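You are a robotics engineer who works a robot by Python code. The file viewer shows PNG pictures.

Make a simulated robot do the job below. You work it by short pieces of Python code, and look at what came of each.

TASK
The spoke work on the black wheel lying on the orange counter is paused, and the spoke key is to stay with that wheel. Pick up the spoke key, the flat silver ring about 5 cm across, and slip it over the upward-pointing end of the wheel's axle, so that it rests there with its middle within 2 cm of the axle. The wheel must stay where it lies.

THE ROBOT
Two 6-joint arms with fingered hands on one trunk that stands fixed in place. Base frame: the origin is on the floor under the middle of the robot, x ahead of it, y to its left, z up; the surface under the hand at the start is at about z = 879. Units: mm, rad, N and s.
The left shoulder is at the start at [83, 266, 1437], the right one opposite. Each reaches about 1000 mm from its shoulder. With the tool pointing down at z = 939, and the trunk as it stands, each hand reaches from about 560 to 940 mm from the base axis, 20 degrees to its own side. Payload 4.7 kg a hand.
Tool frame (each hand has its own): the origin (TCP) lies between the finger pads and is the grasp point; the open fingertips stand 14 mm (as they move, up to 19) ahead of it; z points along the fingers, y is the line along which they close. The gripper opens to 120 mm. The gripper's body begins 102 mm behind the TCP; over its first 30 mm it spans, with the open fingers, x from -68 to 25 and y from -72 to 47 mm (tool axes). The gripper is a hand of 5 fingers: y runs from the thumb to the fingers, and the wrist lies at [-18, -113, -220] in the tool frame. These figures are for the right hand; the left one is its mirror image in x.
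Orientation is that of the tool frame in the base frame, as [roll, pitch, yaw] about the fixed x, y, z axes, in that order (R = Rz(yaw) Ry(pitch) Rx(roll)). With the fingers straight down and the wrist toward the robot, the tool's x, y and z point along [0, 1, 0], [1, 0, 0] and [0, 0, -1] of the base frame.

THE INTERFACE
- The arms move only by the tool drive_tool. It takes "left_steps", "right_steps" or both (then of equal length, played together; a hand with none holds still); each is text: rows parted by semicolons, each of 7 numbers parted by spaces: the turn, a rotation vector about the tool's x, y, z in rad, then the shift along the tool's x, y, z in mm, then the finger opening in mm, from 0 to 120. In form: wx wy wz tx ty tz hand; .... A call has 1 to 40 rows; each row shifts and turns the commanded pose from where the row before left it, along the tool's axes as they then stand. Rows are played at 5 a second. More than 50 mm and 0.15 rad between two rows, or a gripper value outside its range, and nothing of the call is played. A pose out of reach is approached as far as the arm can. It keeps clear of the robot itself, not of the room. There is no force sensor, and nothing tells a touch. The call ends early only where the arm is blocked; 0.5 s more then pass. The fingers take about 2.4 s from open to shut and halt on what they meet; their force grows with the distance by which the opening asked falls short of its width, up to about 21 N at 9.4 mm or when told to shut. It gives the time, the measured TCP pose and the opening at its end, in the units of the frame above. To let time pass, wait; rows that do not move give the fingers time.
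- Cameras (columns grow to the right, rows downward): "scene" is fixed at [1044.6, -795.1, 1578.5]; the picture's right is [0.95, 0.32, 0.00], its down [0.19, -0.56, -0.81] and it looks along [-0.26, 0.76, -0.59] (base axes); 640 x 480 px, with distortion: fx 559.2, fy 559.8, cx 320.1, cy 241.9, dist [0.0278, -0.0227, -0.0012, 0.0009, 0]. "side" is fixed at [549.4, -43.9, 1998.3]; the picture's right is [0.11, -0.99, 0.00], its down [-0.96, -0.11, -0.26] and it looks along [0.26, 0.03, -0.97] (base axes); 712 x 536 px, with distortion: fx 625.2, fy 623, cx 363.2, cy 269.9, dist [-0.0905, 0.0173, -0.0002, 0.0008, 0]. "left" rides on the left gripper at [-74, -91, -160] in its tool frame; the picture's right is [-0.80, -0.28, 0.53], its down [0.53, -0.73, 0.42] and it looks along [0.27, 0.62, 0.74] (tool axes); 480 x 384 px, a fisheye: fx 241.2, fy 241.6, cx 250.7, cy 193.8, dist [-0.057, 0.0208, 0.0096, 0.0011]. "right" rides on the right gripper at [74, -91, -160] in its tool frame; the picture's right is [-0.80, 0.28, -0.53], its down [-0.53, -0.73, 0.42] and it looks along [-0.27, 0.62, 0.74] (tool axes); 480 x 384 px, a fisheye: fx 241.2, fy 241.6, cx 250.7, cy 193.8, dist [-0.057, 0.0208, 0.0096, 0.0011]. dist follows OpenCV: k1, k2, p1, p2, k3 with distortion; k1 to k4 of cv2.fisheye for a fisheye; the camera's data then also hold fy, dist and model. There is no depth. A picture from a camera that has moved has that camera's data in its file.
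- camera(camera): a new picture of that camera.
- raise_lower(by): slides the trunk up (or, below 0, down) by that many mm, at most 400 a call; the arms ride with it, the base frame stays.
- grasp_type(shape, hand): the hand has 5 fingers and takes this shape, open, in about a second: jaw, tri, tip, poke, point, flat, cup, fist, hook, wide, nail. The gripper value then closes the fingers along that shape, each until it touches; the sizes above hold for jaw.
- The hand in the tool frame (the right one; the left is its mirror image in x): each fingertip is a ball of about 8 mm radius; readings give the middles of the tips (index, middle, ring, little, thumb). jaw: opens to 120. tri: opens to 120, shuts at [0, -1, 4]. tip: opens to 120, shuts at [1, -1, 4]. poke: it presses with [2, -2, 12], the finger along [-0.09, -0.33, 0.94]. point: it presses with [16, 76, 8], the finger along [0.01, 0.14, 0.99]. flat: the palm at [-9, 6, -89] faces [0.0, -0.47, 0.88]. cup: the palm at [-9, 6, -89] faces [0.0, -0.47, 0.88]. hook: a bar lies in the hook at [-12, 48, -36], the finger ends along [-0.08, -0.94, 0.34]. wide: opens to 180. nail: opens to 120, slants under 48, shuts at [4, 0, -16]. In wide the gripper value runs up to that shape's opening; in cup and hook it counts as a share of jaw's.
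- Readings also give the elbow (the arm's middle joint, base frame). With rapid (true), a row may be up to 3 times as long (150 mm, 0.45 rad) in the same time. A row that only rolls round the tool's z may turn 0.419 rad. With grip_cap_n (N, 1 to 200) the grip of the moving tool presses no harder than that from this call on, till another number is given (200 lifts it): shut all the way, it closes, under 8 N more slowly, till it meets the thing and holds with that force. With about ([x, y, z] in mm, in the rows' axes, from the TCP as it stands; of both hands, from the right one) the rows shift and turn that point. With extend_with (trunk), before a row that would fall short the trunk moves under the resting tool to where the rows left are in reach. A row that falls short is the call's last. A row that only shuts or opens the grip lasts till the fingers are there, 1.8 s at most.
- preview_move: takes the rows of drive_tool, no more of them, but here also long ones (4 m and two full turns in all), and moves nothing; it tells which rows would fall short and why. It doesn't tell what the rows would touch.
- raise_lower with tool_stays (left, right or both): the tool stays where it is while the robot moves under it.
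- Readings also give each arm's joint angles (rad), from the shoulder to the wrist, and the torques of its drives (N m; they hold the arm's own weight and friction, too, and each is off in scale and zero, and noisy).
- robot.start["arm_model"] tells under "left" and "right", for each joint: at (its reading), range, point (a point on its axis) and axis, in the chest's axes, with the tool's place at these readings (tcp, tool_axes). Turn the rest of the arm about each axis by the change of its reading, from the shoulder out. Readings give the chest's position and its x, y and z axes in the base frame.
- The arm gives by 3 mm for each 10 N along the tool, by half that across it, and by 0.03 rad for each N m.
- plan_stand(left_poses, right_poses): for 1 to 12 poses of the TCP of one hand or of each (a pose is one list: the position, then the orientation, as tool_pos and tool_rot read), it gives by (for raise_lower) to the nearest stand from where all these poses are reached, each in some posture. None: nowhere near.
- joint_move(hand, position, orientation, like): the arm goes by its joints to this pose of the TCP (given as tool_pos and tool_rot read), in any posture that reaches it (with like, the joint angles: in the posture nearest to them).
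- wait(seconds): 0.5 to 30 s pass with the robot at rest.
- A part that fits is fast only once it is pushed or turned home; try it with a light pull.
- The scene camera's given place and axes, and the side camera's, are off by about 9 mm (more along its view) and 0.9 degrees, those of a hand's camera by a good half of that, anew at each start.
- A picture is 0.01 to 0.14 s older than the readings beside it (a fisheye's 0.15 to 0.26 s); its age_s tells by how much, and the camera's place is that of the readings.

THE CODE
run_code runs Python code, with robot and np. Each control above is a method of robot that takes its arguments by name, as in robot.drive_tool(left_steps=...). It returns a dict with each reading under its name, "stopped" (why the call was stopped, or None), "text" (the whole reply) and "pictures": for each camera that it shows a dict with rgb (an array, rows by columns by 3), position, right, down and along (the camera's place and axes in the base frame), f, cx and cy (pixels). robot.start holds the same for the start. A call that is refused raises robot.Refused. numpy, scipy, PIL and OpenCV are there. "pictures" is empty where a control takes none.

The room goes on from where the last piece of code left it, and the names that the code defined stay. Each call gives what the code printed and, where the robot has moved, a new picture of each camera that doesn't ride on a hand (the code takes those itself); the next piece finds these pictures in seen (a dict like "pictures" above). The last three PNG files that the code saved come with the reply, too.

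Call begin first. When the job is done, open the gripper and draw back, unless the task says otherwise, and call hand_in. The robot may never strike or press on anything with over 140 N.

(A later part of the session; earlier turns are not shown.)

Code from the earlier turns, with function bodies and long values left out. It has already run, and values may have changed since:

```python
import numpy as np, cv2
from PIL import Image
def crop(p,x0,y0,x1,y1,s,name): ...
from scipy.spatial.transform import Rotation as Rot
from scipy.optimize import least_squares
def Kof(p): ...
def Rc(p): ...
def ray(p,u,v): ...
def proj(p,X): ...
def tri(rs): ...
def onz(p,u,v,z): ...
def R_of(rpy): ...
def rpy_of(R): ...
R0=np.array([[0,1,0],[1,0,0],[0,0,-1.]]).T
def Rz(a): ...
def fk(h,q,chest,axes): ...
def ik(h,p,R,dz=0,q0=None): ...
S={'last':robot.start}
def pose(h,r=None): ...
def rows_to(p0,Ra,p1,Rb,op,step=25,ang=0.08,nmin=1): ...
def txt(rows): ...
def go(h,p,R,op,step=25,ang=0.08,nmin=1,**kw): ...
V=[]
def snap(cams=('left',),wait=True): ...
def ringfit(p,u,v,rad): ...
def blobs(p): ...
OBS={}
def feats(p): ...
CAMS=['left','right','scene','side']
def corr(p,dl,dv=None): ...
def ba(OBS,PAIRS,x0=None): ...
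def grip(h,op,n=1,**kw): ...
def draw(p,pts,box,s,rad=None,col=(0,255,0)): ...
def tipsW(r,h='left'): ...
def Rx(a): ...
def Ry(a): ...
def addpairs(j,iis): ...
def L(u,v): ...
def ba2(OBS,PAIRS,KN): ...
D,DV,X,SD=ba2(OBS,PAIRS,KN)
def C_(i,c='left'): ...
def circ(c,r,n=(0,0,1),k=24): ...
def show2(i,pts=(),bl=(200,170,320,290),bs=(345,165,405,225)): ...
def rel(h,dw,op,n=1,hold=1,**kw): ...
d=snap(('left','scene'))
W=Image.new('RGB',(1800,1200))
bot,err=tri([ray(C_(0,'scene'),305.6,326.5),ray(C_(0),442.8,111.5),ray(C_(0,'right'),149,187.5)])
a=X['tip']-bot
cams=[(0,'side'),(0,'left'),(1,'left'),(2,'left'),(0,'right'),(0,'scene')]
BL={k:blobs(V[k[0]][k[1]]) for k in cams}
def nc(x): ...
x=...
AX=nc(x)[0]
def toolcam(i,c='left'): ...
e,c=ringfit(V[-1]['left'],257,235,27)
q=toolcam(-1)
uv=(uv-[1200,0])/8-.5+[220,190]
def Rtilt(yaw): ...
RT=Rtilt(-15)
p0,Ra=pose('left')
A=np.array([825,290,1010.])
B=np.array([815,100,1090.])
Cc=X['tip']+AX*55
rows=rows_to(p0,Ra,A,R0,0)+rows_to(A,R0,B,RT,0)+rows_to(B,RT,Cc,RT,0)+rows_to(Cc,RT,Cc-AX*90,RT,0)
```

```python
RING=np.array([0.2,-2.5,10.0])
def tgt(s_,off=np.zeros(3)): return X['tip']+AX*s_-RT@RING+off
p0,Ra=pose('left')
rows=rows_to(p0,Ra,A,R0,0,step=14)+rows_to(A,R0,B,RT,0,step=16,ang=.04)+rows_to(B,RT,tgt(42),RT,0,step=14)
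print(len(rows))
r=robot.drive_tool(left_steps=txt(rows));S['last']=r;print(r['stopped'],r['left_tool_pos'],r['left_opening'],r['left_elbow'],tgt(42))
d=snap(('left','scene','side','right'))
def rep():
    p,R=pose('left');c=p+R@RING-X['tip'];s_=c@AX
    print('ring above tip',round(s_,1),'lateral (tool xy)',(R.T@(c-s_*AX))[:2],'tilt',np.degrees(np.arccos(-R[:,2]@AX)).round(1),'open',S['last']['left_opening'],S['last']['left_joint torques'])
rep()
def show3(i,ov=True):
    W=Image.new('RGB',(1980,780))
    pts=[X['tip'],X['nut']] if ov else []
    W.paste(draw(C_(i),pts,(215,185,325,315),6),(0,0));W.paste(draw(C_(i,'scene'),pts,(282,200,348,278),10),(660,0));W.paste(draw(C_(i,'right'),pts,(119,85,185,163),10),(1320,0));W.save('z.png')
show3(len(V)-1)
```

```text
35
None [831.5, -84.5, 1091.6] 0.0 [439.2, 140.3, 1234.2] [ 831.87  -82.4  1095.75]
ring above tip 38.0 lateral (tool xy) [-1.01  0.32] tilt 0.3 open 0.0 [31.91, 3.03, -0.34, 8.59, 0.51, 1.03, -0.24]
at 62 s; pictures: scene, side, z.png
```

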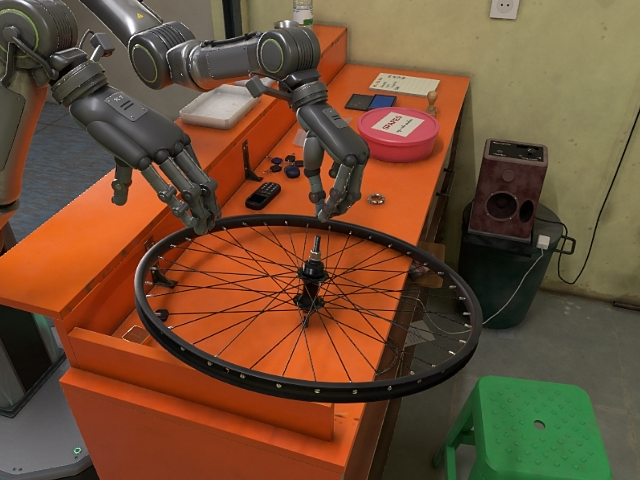

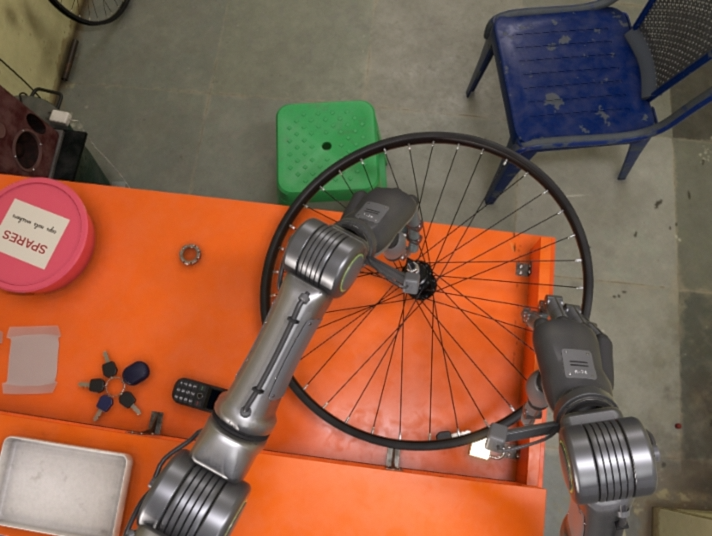

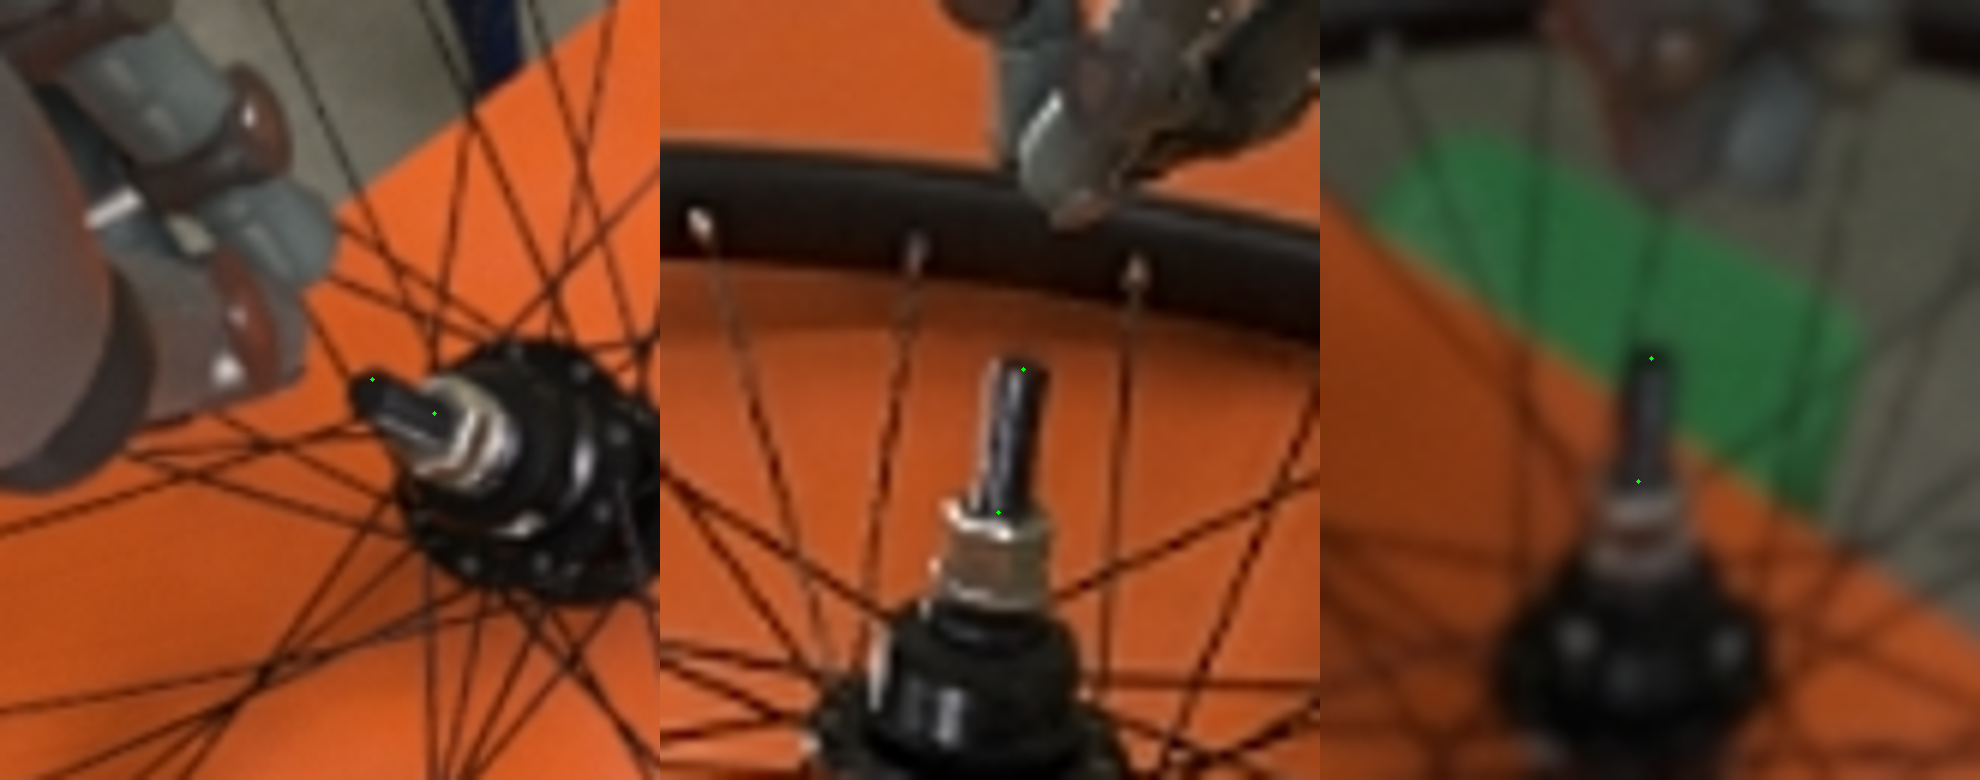

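```python
# keep this close view of the axle for calibration
iax=len(V)-1
OBS['tip'][(iax,'left')]=(215+376/6-.5,185+394/6-.5)
OBS['nut'][(iax,'left')]=(215+442/6-.5,185+425/6-.5)
go('left',B+[0,0,20],RT,40,step=25)
go('left',[839,306,980],R0,40,step=30)
S['last']=robot.grasp_type(shape='nail',hand='left')
r=grip('left',48,3);print(r['left_opening'],r['left_fingertips'])
d=snap(('left','scene','side'));print(d['r']['left_opening'],d['r']['left_fingertips'])
go('left',[839,306,915],R0,48,step=20)
d=snap(('left','scene','side'));print(d['r']['left_opening'],d['r']['left_fingertips'])
W=Image.new('RGB',(1800,900))
W.paste(crop(V[-1]['left'],190,160,340,310,6,None),(0,0));W.paste(crop(V[-1]['scene'],340,145,415,220,12,None),(900,0));W.save('z.png')
```

```text
left stopped None [814.3, 101.4, 1111.2] [-3.138, 0.253, 1.312] open 38.9 elbow [428.4, 266.7, 1179.4] chest [7.6, -0.3, 1433.3] t 63.9
left stopped None [837.4, 304.0, 981.1] [-3.139, 0.0, 1.57] open 38.9 elbow [395.3, 341.1, 1154.3] chest [8.1, -0.6, 1432.5] t 67.0
48.0 [[-0.8, 31.8, -15.9], [11.2, -4.1, -55.8], [30.2, -7.3, -66.1], [43.7, -9.6, -72.6], [-2.4, -33.5, -15.8]]
48.0 [[-0.8, 31.8, -15.9], [11.2, -4.1, -55.8], [30.2, -7.3, -66.1], [43.7, -9.6, -72.6], [-1.1, -33.7, -16.8]]
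left stopped None [839.8, 305.6, 914.3] [-3.139, 0.0, 1.568] open 48.0 elbow [392.8, 331.6, 1149.7] chest [8.2, -0.5, 1432.5] t 71.7
48.0 [[-0.8, 31.8, -15.9], [11.2, -4.1, -55.8], [30.2, -7.3, -66.1], [43.7, -9.6, -72.6], [-1.1, -33.7, -16.8]]
at 72 s; pictures: scene, side, z.png
```

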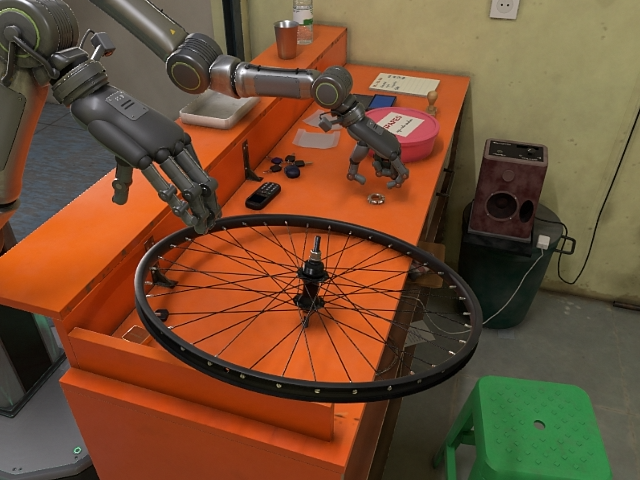

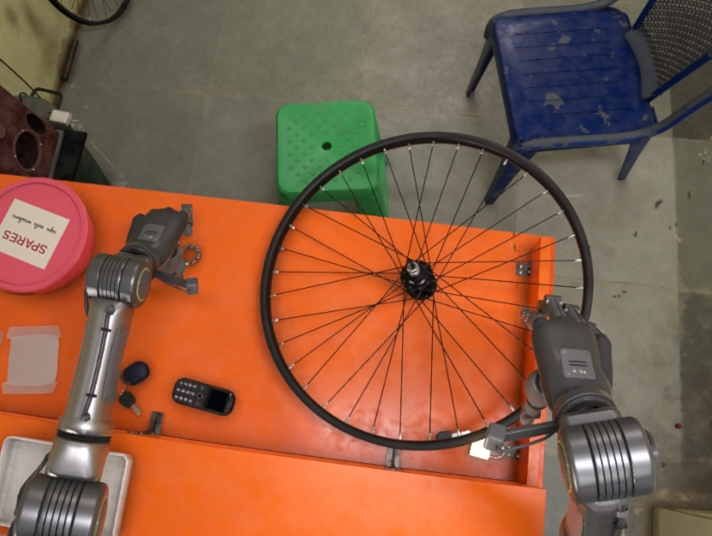

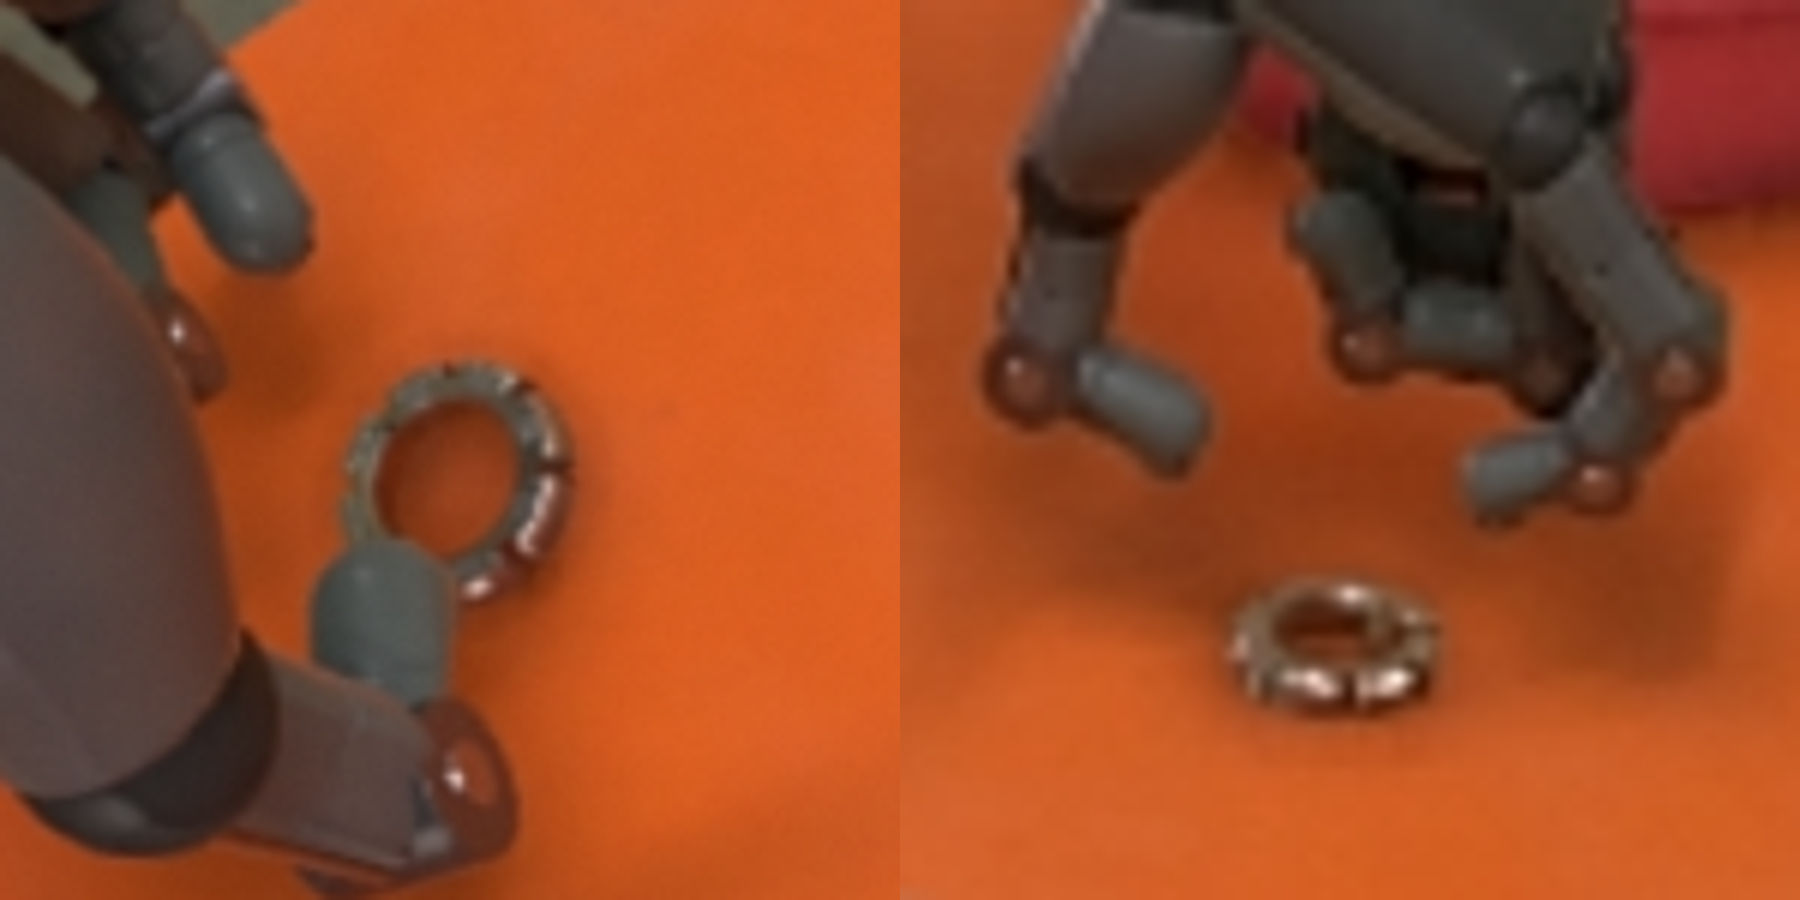

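```python
i=len(V)-1
uv=np.array([(462,398),(519,450),(500,520),(378,485),(410,420),(500,412),(470,548)],float)/6-.5+[190,160]
pts=np.array([onz(C_(i),*u,886) for u in uv])[:,:2]
def fitc(pts,r=None):
    s=least_squares(lambda c:np.linalg.norm(pts-c[:2],axis=1)-(c[2] if r is None else r),np.r_[pts.mean(0),13]);return s.x
print(fitc(pts),fitc(pts,13))
Image.fromarray(V[i-1]['left']['rgb']).resize((960,768),Image.BICUBIC).save('a.png')
u=proj(C_(i-1),[840,306,886])[0];e,c=ringfit(V[i-1]['left'],*u,22);print(e,[onz(C_(i-1),*x[:2],886) for x in e])
e,c=ringfit(V[iax]['side'],189.6,254.5,17);print(e,onz(C_(iax,'side'),*e[:,:2].mean(0),886))
e,c=ringfit(V[iax]['scene'],375,198.5,14);print(e,onz(C_(iax,'scene'),*e[:,:2].mean(0),886))
```

```text
[841.34 309.18  12.98] [841.33 309.19  13.  ]
[[290.23 252.87  29.19  33.18]
 [290.01 252.65  18.8   21.66]] [array([841.12, 307.4 , 886.  ]), array([841.51, 307.55, 886.  ])]
[[189.38 253.79  20.16  22.12]
 [189.22 253.71  12.25  13.35]] [842.3  307.83 886.  ]
[[375.49 197.96  10.86  18.23]
 [375.16 197.44   4.31   8.36]] [841.33 307.37 886.  ]
at 72 s; pictures: a.png
```

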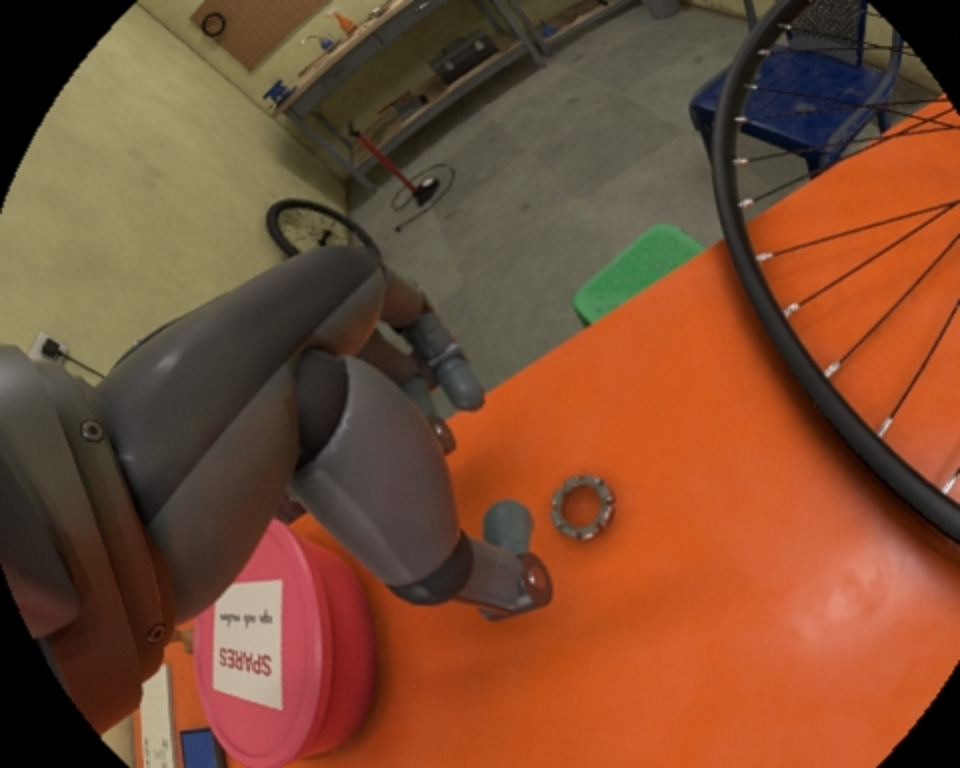

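```python
go('left',[841.8,309.2,888],R0,48,step=10)
rel('left',[0,0,-10],48,n=3)
d=snap(('left','scene'));print(tipsW(d['r'])[[0,4]],d['r']['left_tool_pos'],d['r']['left_joint torques'])
def showN(i,pts=()):
    W=Image.new('RGB',(1680,840))
    W.paste(draw(C_(i),pts,(190,160,310,280),7),(0,0));W.paste(crop(V[i]['scene'],345,165,405,225,14,None),(840,0));W.save('z.png')
t=tipsW(d['r'])[[0,4]];m=t.mean(0);m[2]=886
showN(len(V)-1,np.r_[circ(m,13),t])
```

```text
left stopped None [842.5, 310.0, 888.9] [3.139, -0.001, 1.567] open 48.0 elbow [397.2, 328.1, 1152.1] chest [8.1, -0.6, 1432.5] t 73.4
None [842.7, 310.2, 880.3] [3.139, -0.003, 1.567] 48.0 [29.65, 10.54, -0.69, 8.65, 0.26, 0.87, -0.26] [[-0.8, 31.8, -15.9], [11.2, -4.1, -55.8], [-1.1, -33.7, -16.8]]
[[874.32 309.53 895.94]
 [808.82 309.48 896.54]] [842.6, 310.5, 879.9] [30.18, 10.78, -0.96, 9.11, 0.28, 0.96, -0.18]
at 75 s; pictures: scene, side, z.png
```

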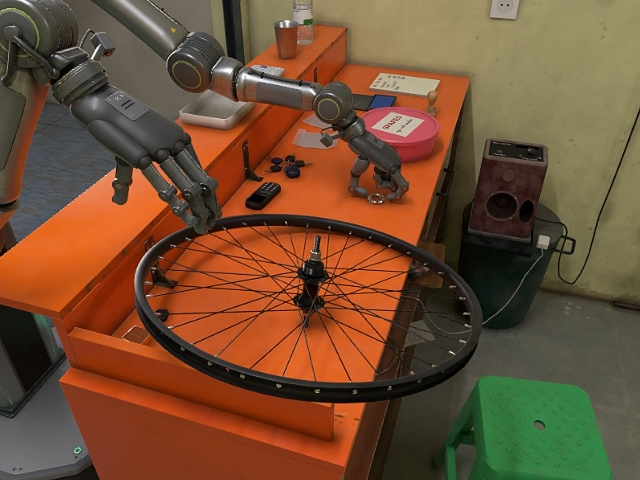

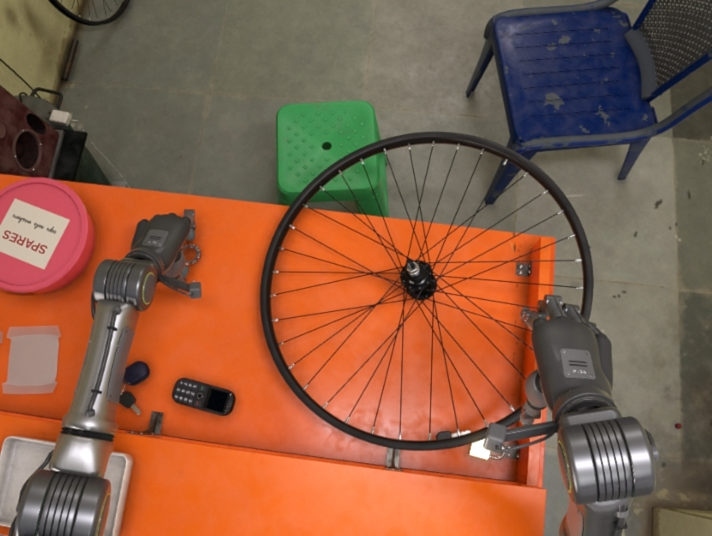

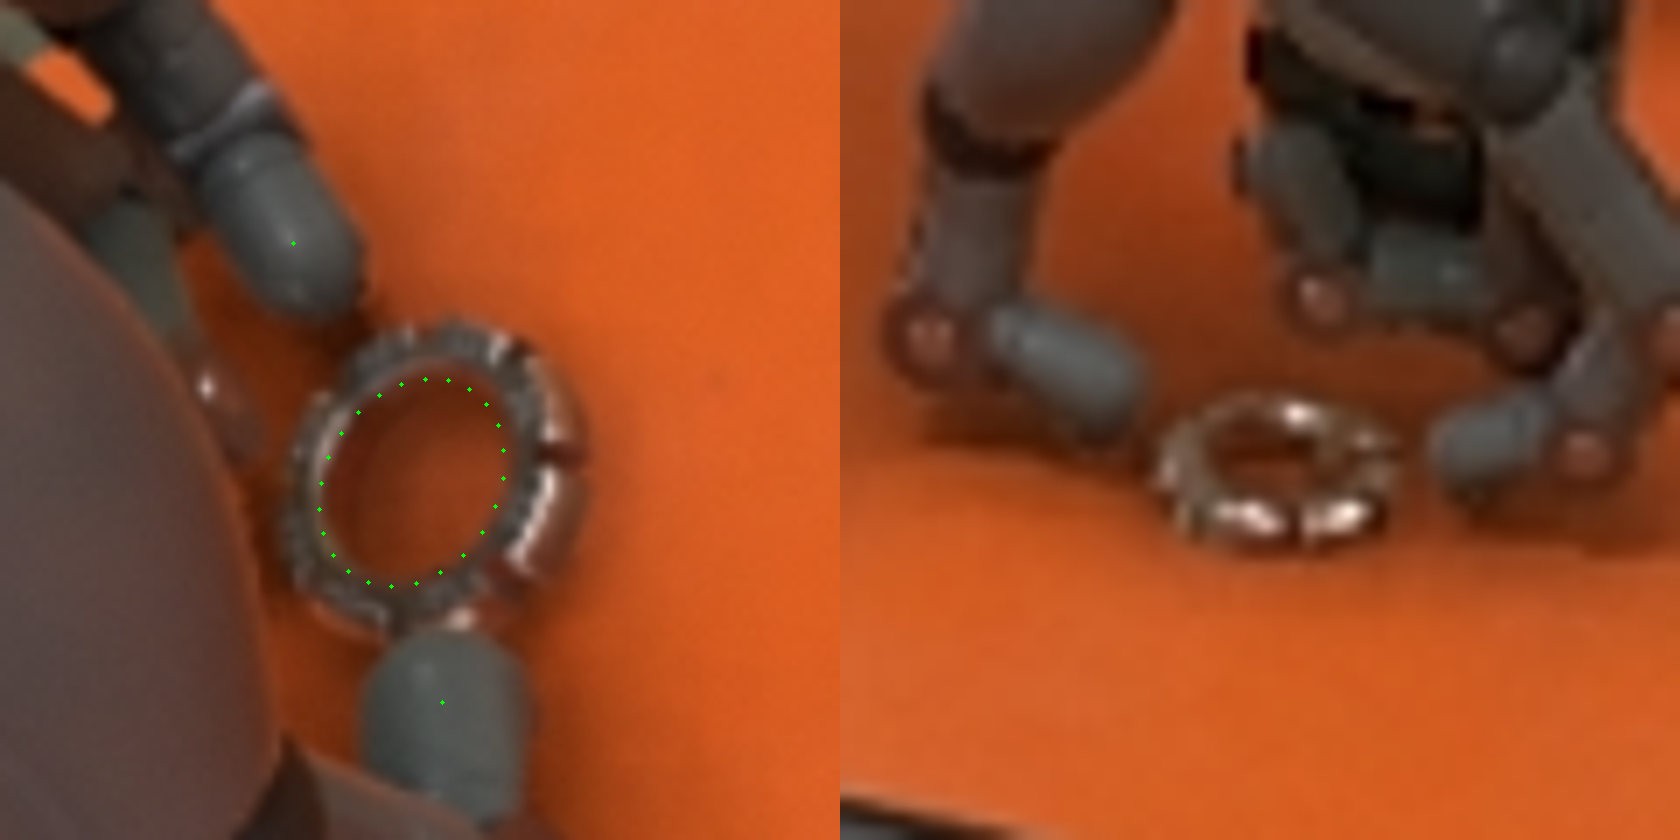

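```python
r=rel('left',[0.4,-0.8,-3],48,hold=1)
for k in range(4):
    r=rel('left',[0,0,-1.5],48,hold=1)
    if r['left_joint torques'][0]<27.3 and r['left_joint torques'][3]<7.0: break
d=snap(('left','scene'));print(tipsW(d['r'])[[0,4]],d['r']['left_tool_pos'],d['r']['left_joint torques'])
showN(len(V)-1)
```

```text
None [843.7, 309.6, 875.4] [3.137, -0.003, 1.567] 48.0 [30.85, 9.2, -1.04, 8.62, 0.28, 1.03, -0.26] [[-0.8, 31.8, -15.9], [11.2, -4.1, -55.8], [-1.1, -33.7, -16.8]]
None [843.5, 310.0, 873.1] [3.137, -0.003, 1.567] 48.0 [30.75, 9.33, 0.21, 8.44, 0.25, 0.85, -0.23] [[-0.8, 31.8, -15.9], [11.2, -4.1, -55.8], [-1.1, -33.7, -16.8]]
None [845.1, 310.2, 873.1] [3.135, -0.004, 1.567] 48.0 [29.35, 10.02, -1.36, 7.21, 0.27, 0.74, -0.36] [[-1.7, 32.2, -16.4], [11.2, -4.1, -55.8], [-1.1, -33.7, -16.8]]
None [844.6, 310.3, 873.2] [3.134, -0.004, 1.567] 48.0 [27.98, 8.88, -0.48, 7.17, 0.02, 0.33, -0.32] [[-2.2, 32.3, -15.2], [11.2, -4.1, -55.8], [-1.1, -33.7, -16.8]]
None [842.2, 310.0, 871.9] [3.131, -0.003, 1.568] 48.0 [27.28, 10.04, -0.64, 6.66, 0.06, 0.42, -0.53] [[-0.9, 32.6, -14.9], [11.2, -4.1, -55.8], [-1.1, -33.7, -16.8]]
[[875.02 308.99 887.68]
 [808.7  308.98 888.81]] [842.6, 310.0, 872.4] [26.12, 10.0, -0.16, 6.36, 0.07, 0.11, -0.35]
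at 78 s; pictures: scene, side, z.png
```

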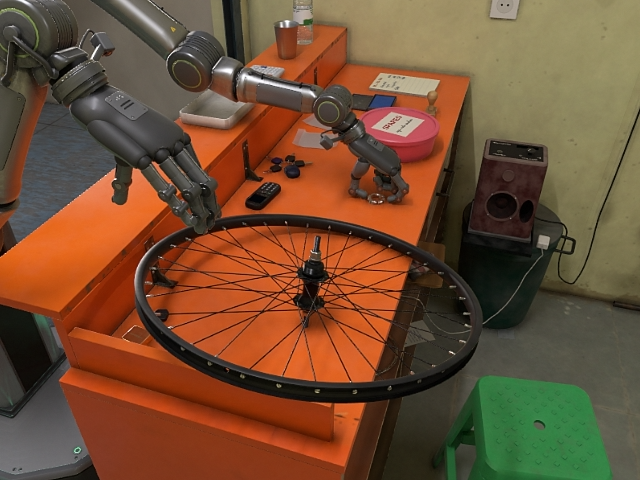

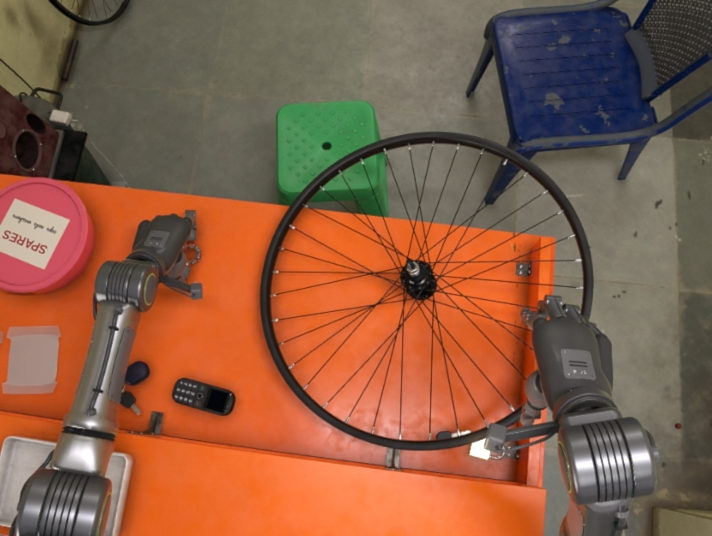

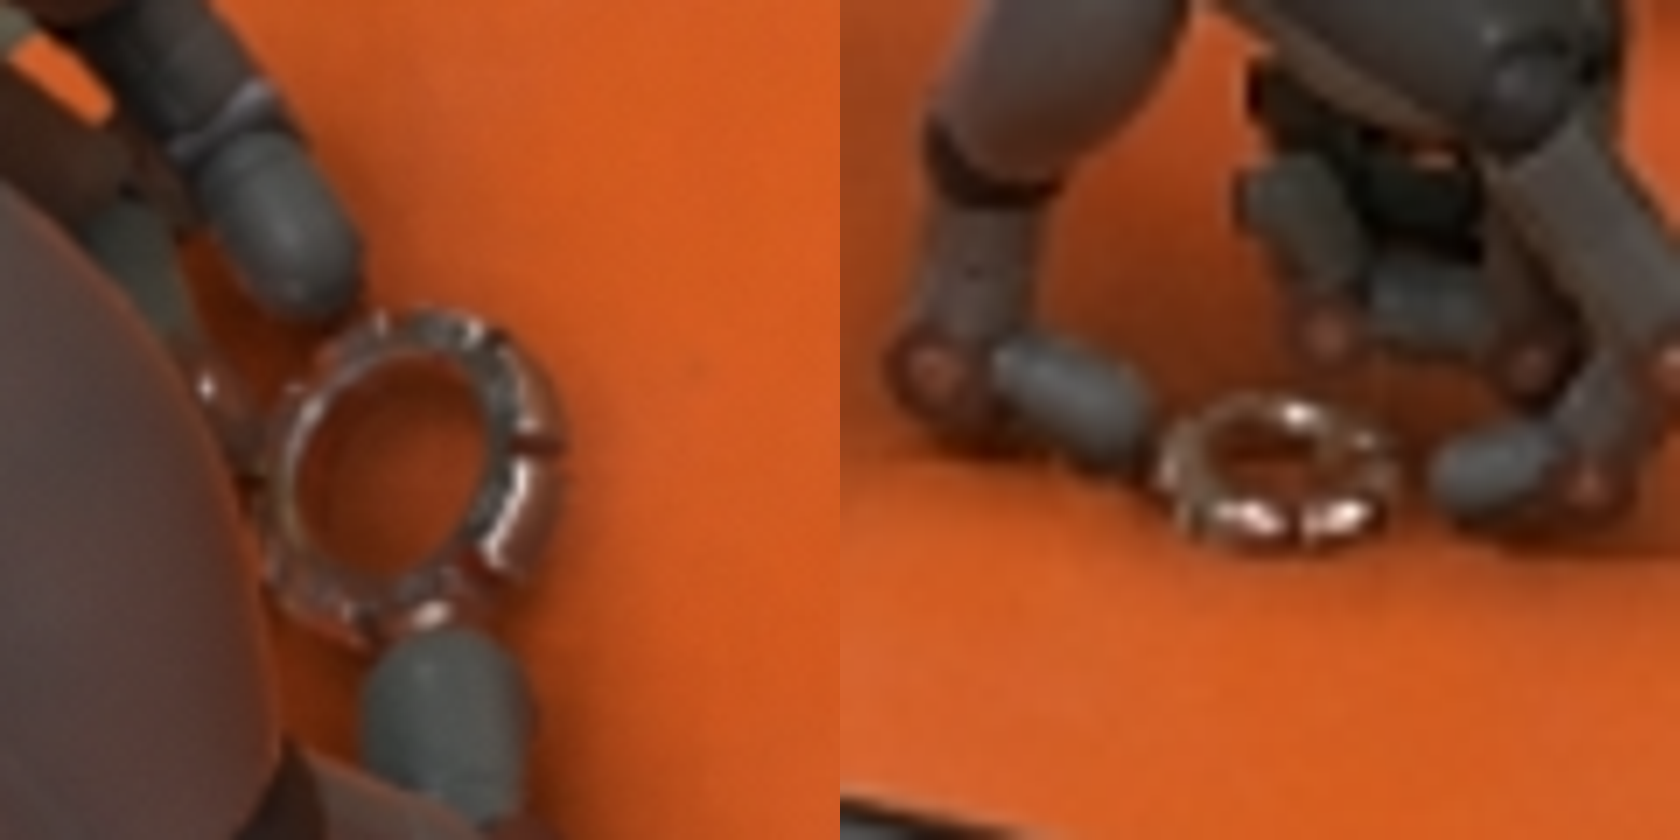

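```python
r=grip('left',0,2,grip_cap_n=5); print(r['left_opening'],r['left_fingertips'],r['left_tool_pos'],r['left_joint torques'])
d=snap(('left','scene'))
rel('left',[0,0,16],0,n=3,hold=0)
d=snap(('left','scene'));print(d['r']['left_opening'],d['r']['left_fingertips'])
def showK(idx):
    W=Image.new('RGB',(600*len(idx),1200))
    for j,i in enumerate(idx):
        W.paste(crop(V[i]['left'],200,175,300,275,6,None),(j*600,0));W.paste(crop(V[i]['scene'],345,165,405,225,10,None),(j*600,600))
    W.save('z.png')
showK([-3,-2,-1])
```

```text
37.0 [[-1.7, 26.2, -16.2], [9.6, -3.9, -66.2], [29.2, -8.0, -73.9], [43.0, -9.0, -81.1], [-2.0, -28.6, -17.8]] [845.8, 310.3, 871.1] [26.65, 8.95, -0.14, 7.05, 0.16, 0.16, -0.37]
None [844.6, 310.3, 886.1] [3.134, -0.004, 1.567] 36.0 [31.13, 10.53, -0.15, 9.34, 0.31, 0.8, -0.28] [[-1.8, 27.2, -14.7], [10.2, -3.6, -64.0], [-2.4, -28.3, -15.3]]
36.0 [[-1.8, 27.2, -14.7], [10.2, -3.6, -64.0], [29.8, -6.9, -72.6], [43.5, -7.6, -80.2], [-2.4, -28.3, -15.3]]
at 82 s; pictures: scene, side, z.png
```

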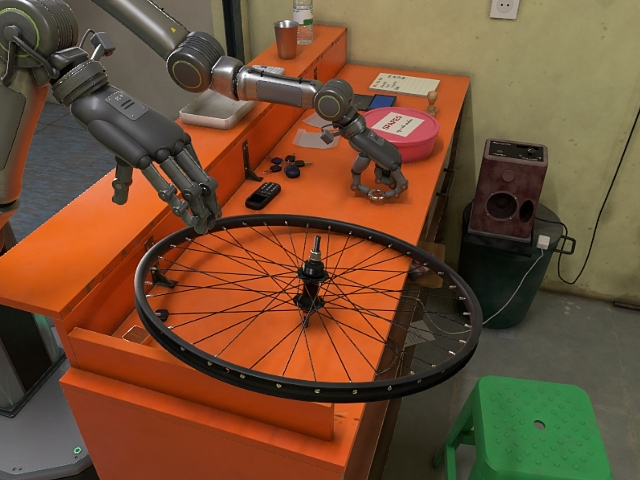

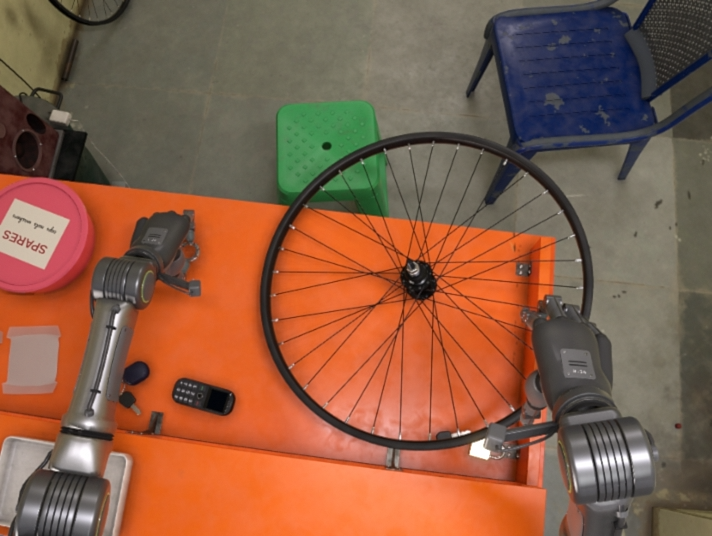

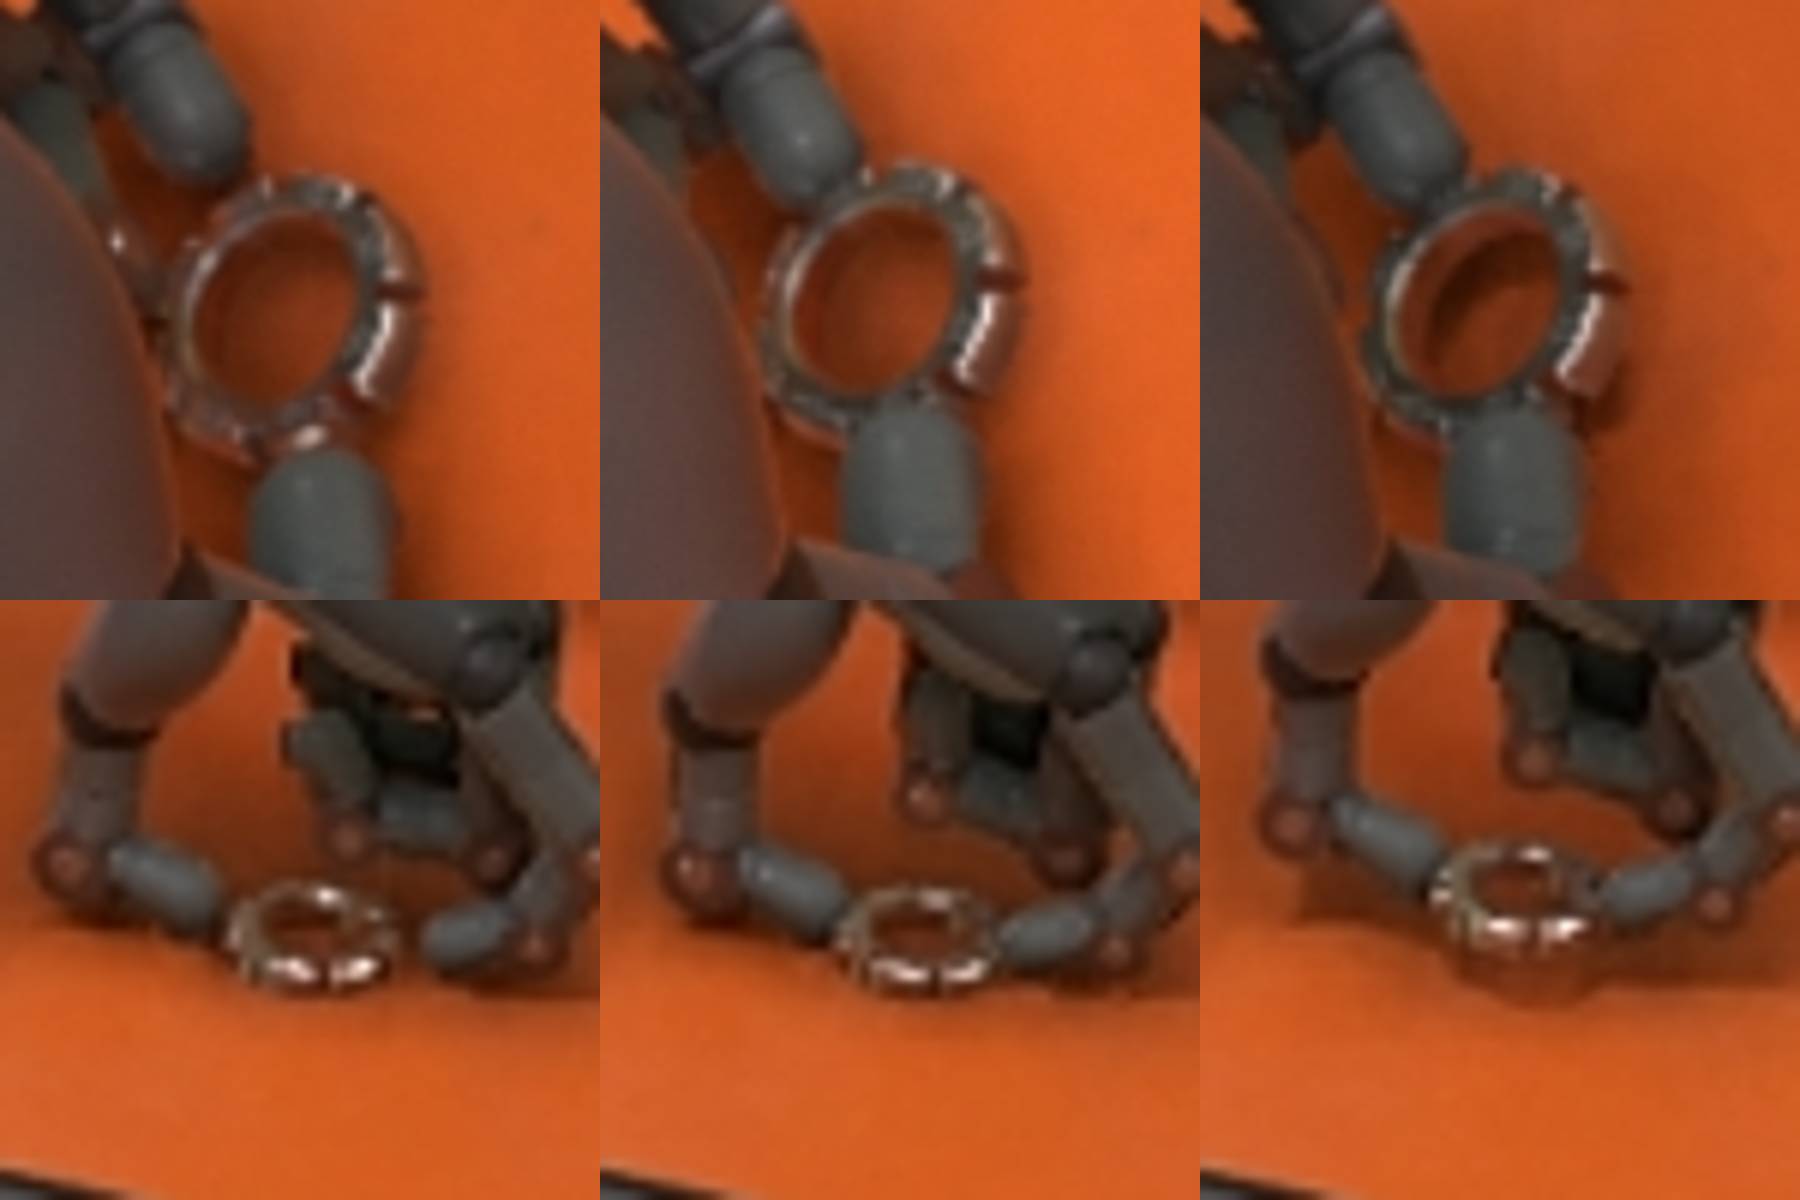

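```python
p,R=pose('left')
seq=[[0,0,5],[0,0,10],[0,0,-10],[0,0,-5],[0,-8,0],[0,-14,0],[0,0,0],[0,14,0],[0,8,0],[-14,0,0],[0,0,0],[14,0,0],[0,0,14],[0,0,0],[0,0,-14],[0,0,0]]
r=robot.drive_tool(left_steps=txt([[0,0,0]+list(R.T@np.array(s,float))+[0] for s in seq]));S['last']=r
d=snap(('left','scene'));print(d['r']['left_opening'],d['r']['left_fingertips'],d['r']['left_tool_pos'])
S['last']=robot.wait(seconds=8)
d=snap(('left','scene'));print(d['r']['left_opening'],d['r']['left_fingertips'])
showK([-3,-2,-1])
k=len(V)-5
print('mid DIP',tri([ray(toolcam(k),221.2,217),ray(toolcam(k,'scene'),379,188.5)]))
o,dd=ray(toolcam(k,'scene'),393.7,190.3);print('mid PIP',o+dd*(2-o[0])/dd[0])
o,dd=ray(toolcam(k,'scene'),379,188.5);print('mid DIP',o+dd*(2-o[0])/dd[0])
```

```text
36.0 [[-1.8, 27.2, -14.7], [10.2, -3.6, -64.0], [29.8, -6.9, -72.6], [43.5, -7.6, -80.2], [-2.4, -28.3, -15.3]] [842.7, 311.0, 886.9]
36.0 [[-1.8, 27.2, -14.7], [10.2, -3.6, -64.0], [29.8, -6.9, -72.6], [43.5, -7.6, -80.2], [-2.4, -28.3, -15.3]]
mid DIP (array([  5.35,   4.37, -34.35]), [0.6, 0.6])
mid PIP [  2.    39.84 -37.92]
mid DIP [  2.     5.36 -36.95]
at 95 s; pictures: scene, side, z.png
```

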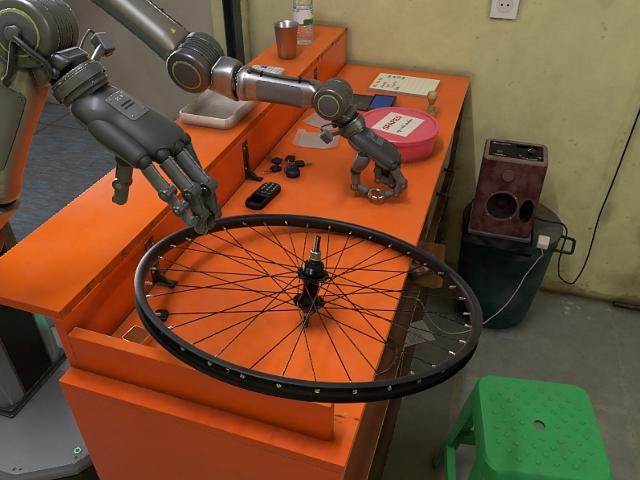

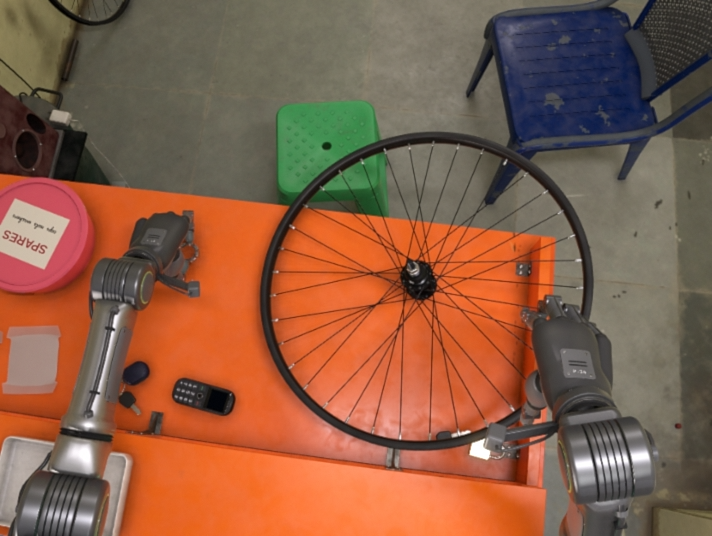

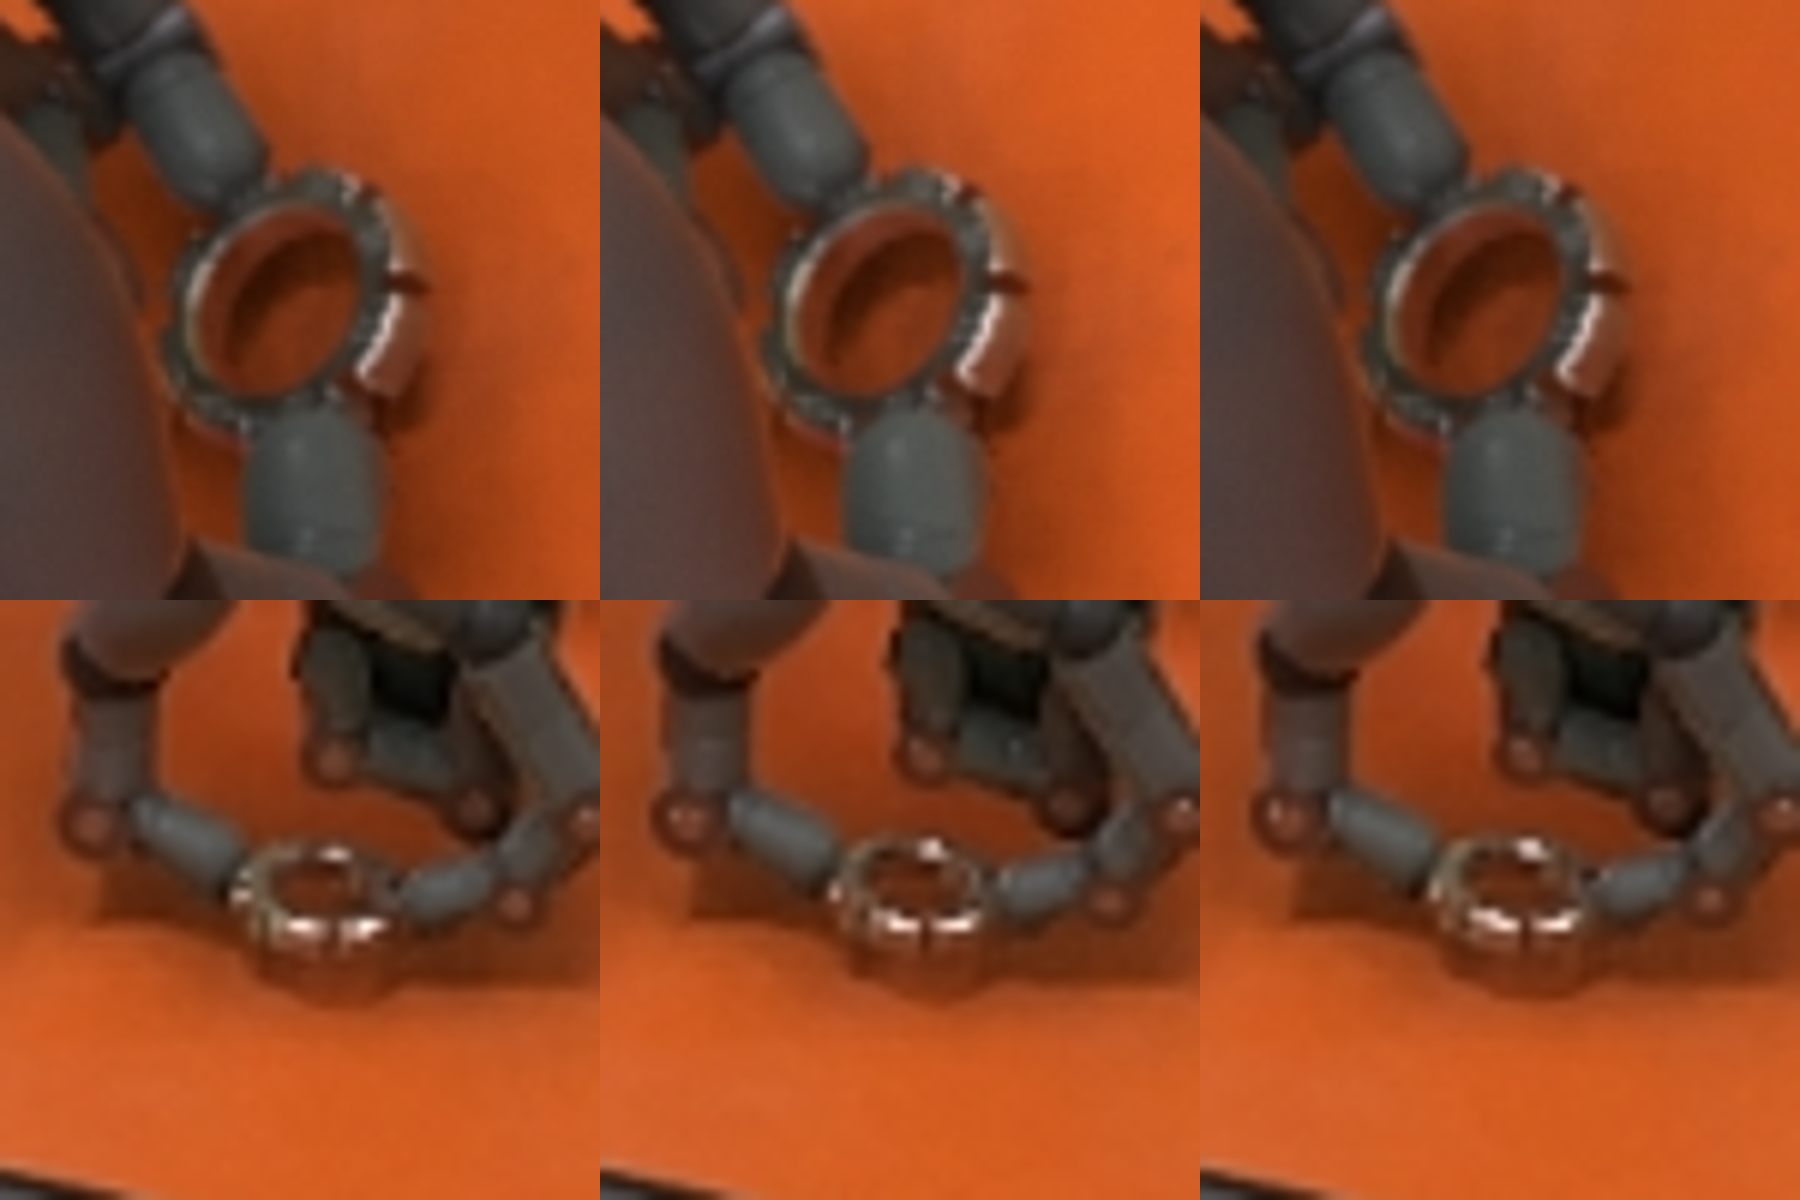

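```python
q=toolcam(len(V)-1)
uv=np.array([(1397,325),(1512,208),(1562,268),(1455,398),(1432,245),(1535,355),(1412,378),(1548,225)],float)
uv=(uv-[1200,0])/6-.5+[200,175]
for z in (-16,-14,-12):
    pts=np.array([onz(q,*u,z) for u in uv])[:,:2].astype(np.float32);print(z,np.round(np.hstack(cv2.fitEllipse(pts)),1))
print(tri([ray(q,*(np.array([280,303])/6-.5+[200,175])),ray(toolcam(len(V)-1,'scene'),345+31.6-.5,165+28.6-.5)]))
from scipy.spatial.transform import Slerp
def smooth(h,p1,R1,op,n,via=None,**kw):
    p0,Ra=pose(h);t=np.linspace(0,1,n+1);s=(1-np.cos(np.pi*t))/2;s=.75*s+.25*t
    p1=np.array(p1,float);c=(p0+p1)/2 if via is None else np.array(via,float)
    ps=((1-s)**2)[:,None]*p0+(2*s*(1-s))[:,None]*c+(s**2)[:,None]*p1
    Rs=Slerp([0,1],Rot.from_matrix([Ra,R1]))(np.clip(s,0,1)).as_matrix()
    rows=[list(Rot.from_matrix(Rs[i].T@Rs[i+1]).as_rotvec())+list(Rs[i].T@(ps[i+1]-ps[i]))+[op] for i in range(n)]
    r=robot.drive_tool(**{h+'_steps':txt(rows)},**kw);S['last']=r
    print('stopped',r['stopped'],r[h+'_tool_pos'],r[h+'_tool_rot'],'open',r[h+'_opening'],'elbow',r[h+'_elbow'],'t',r['clock']);return r
print(ik('left',np.array([820,260,950]),RT))
smooth('left',[820,260,950],RT,0,24,via=[835,305,945])
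d=snap(('left','scene'))
showK([-2,-1])
```

```text
-16 [-4.1 -1.2 25.1 27.3 61.6]
-14 [-3.2  0.2 25.4 27.6 61.6]
-12 [-2.3  1.5 25.7 28.  61.6]
(array([ -3.22,   0.28, -12.24]), [0.7, 0.7])
(array([ 0.76,  0.31,  0.  ,  0.88,  0.71, -1.08, -0.25]), np.float64(6.64949341430879e-14), array([ 402.63,  354.48, 1167.  ]))
stopped None [820.9, 258.8, 950.4] [-3.136, 0.256, 1.314] open 36.0 elbow [398.0, 355.9, 1162.1] t 100.1
at 101 s; pictures: scene, side, z.png
```

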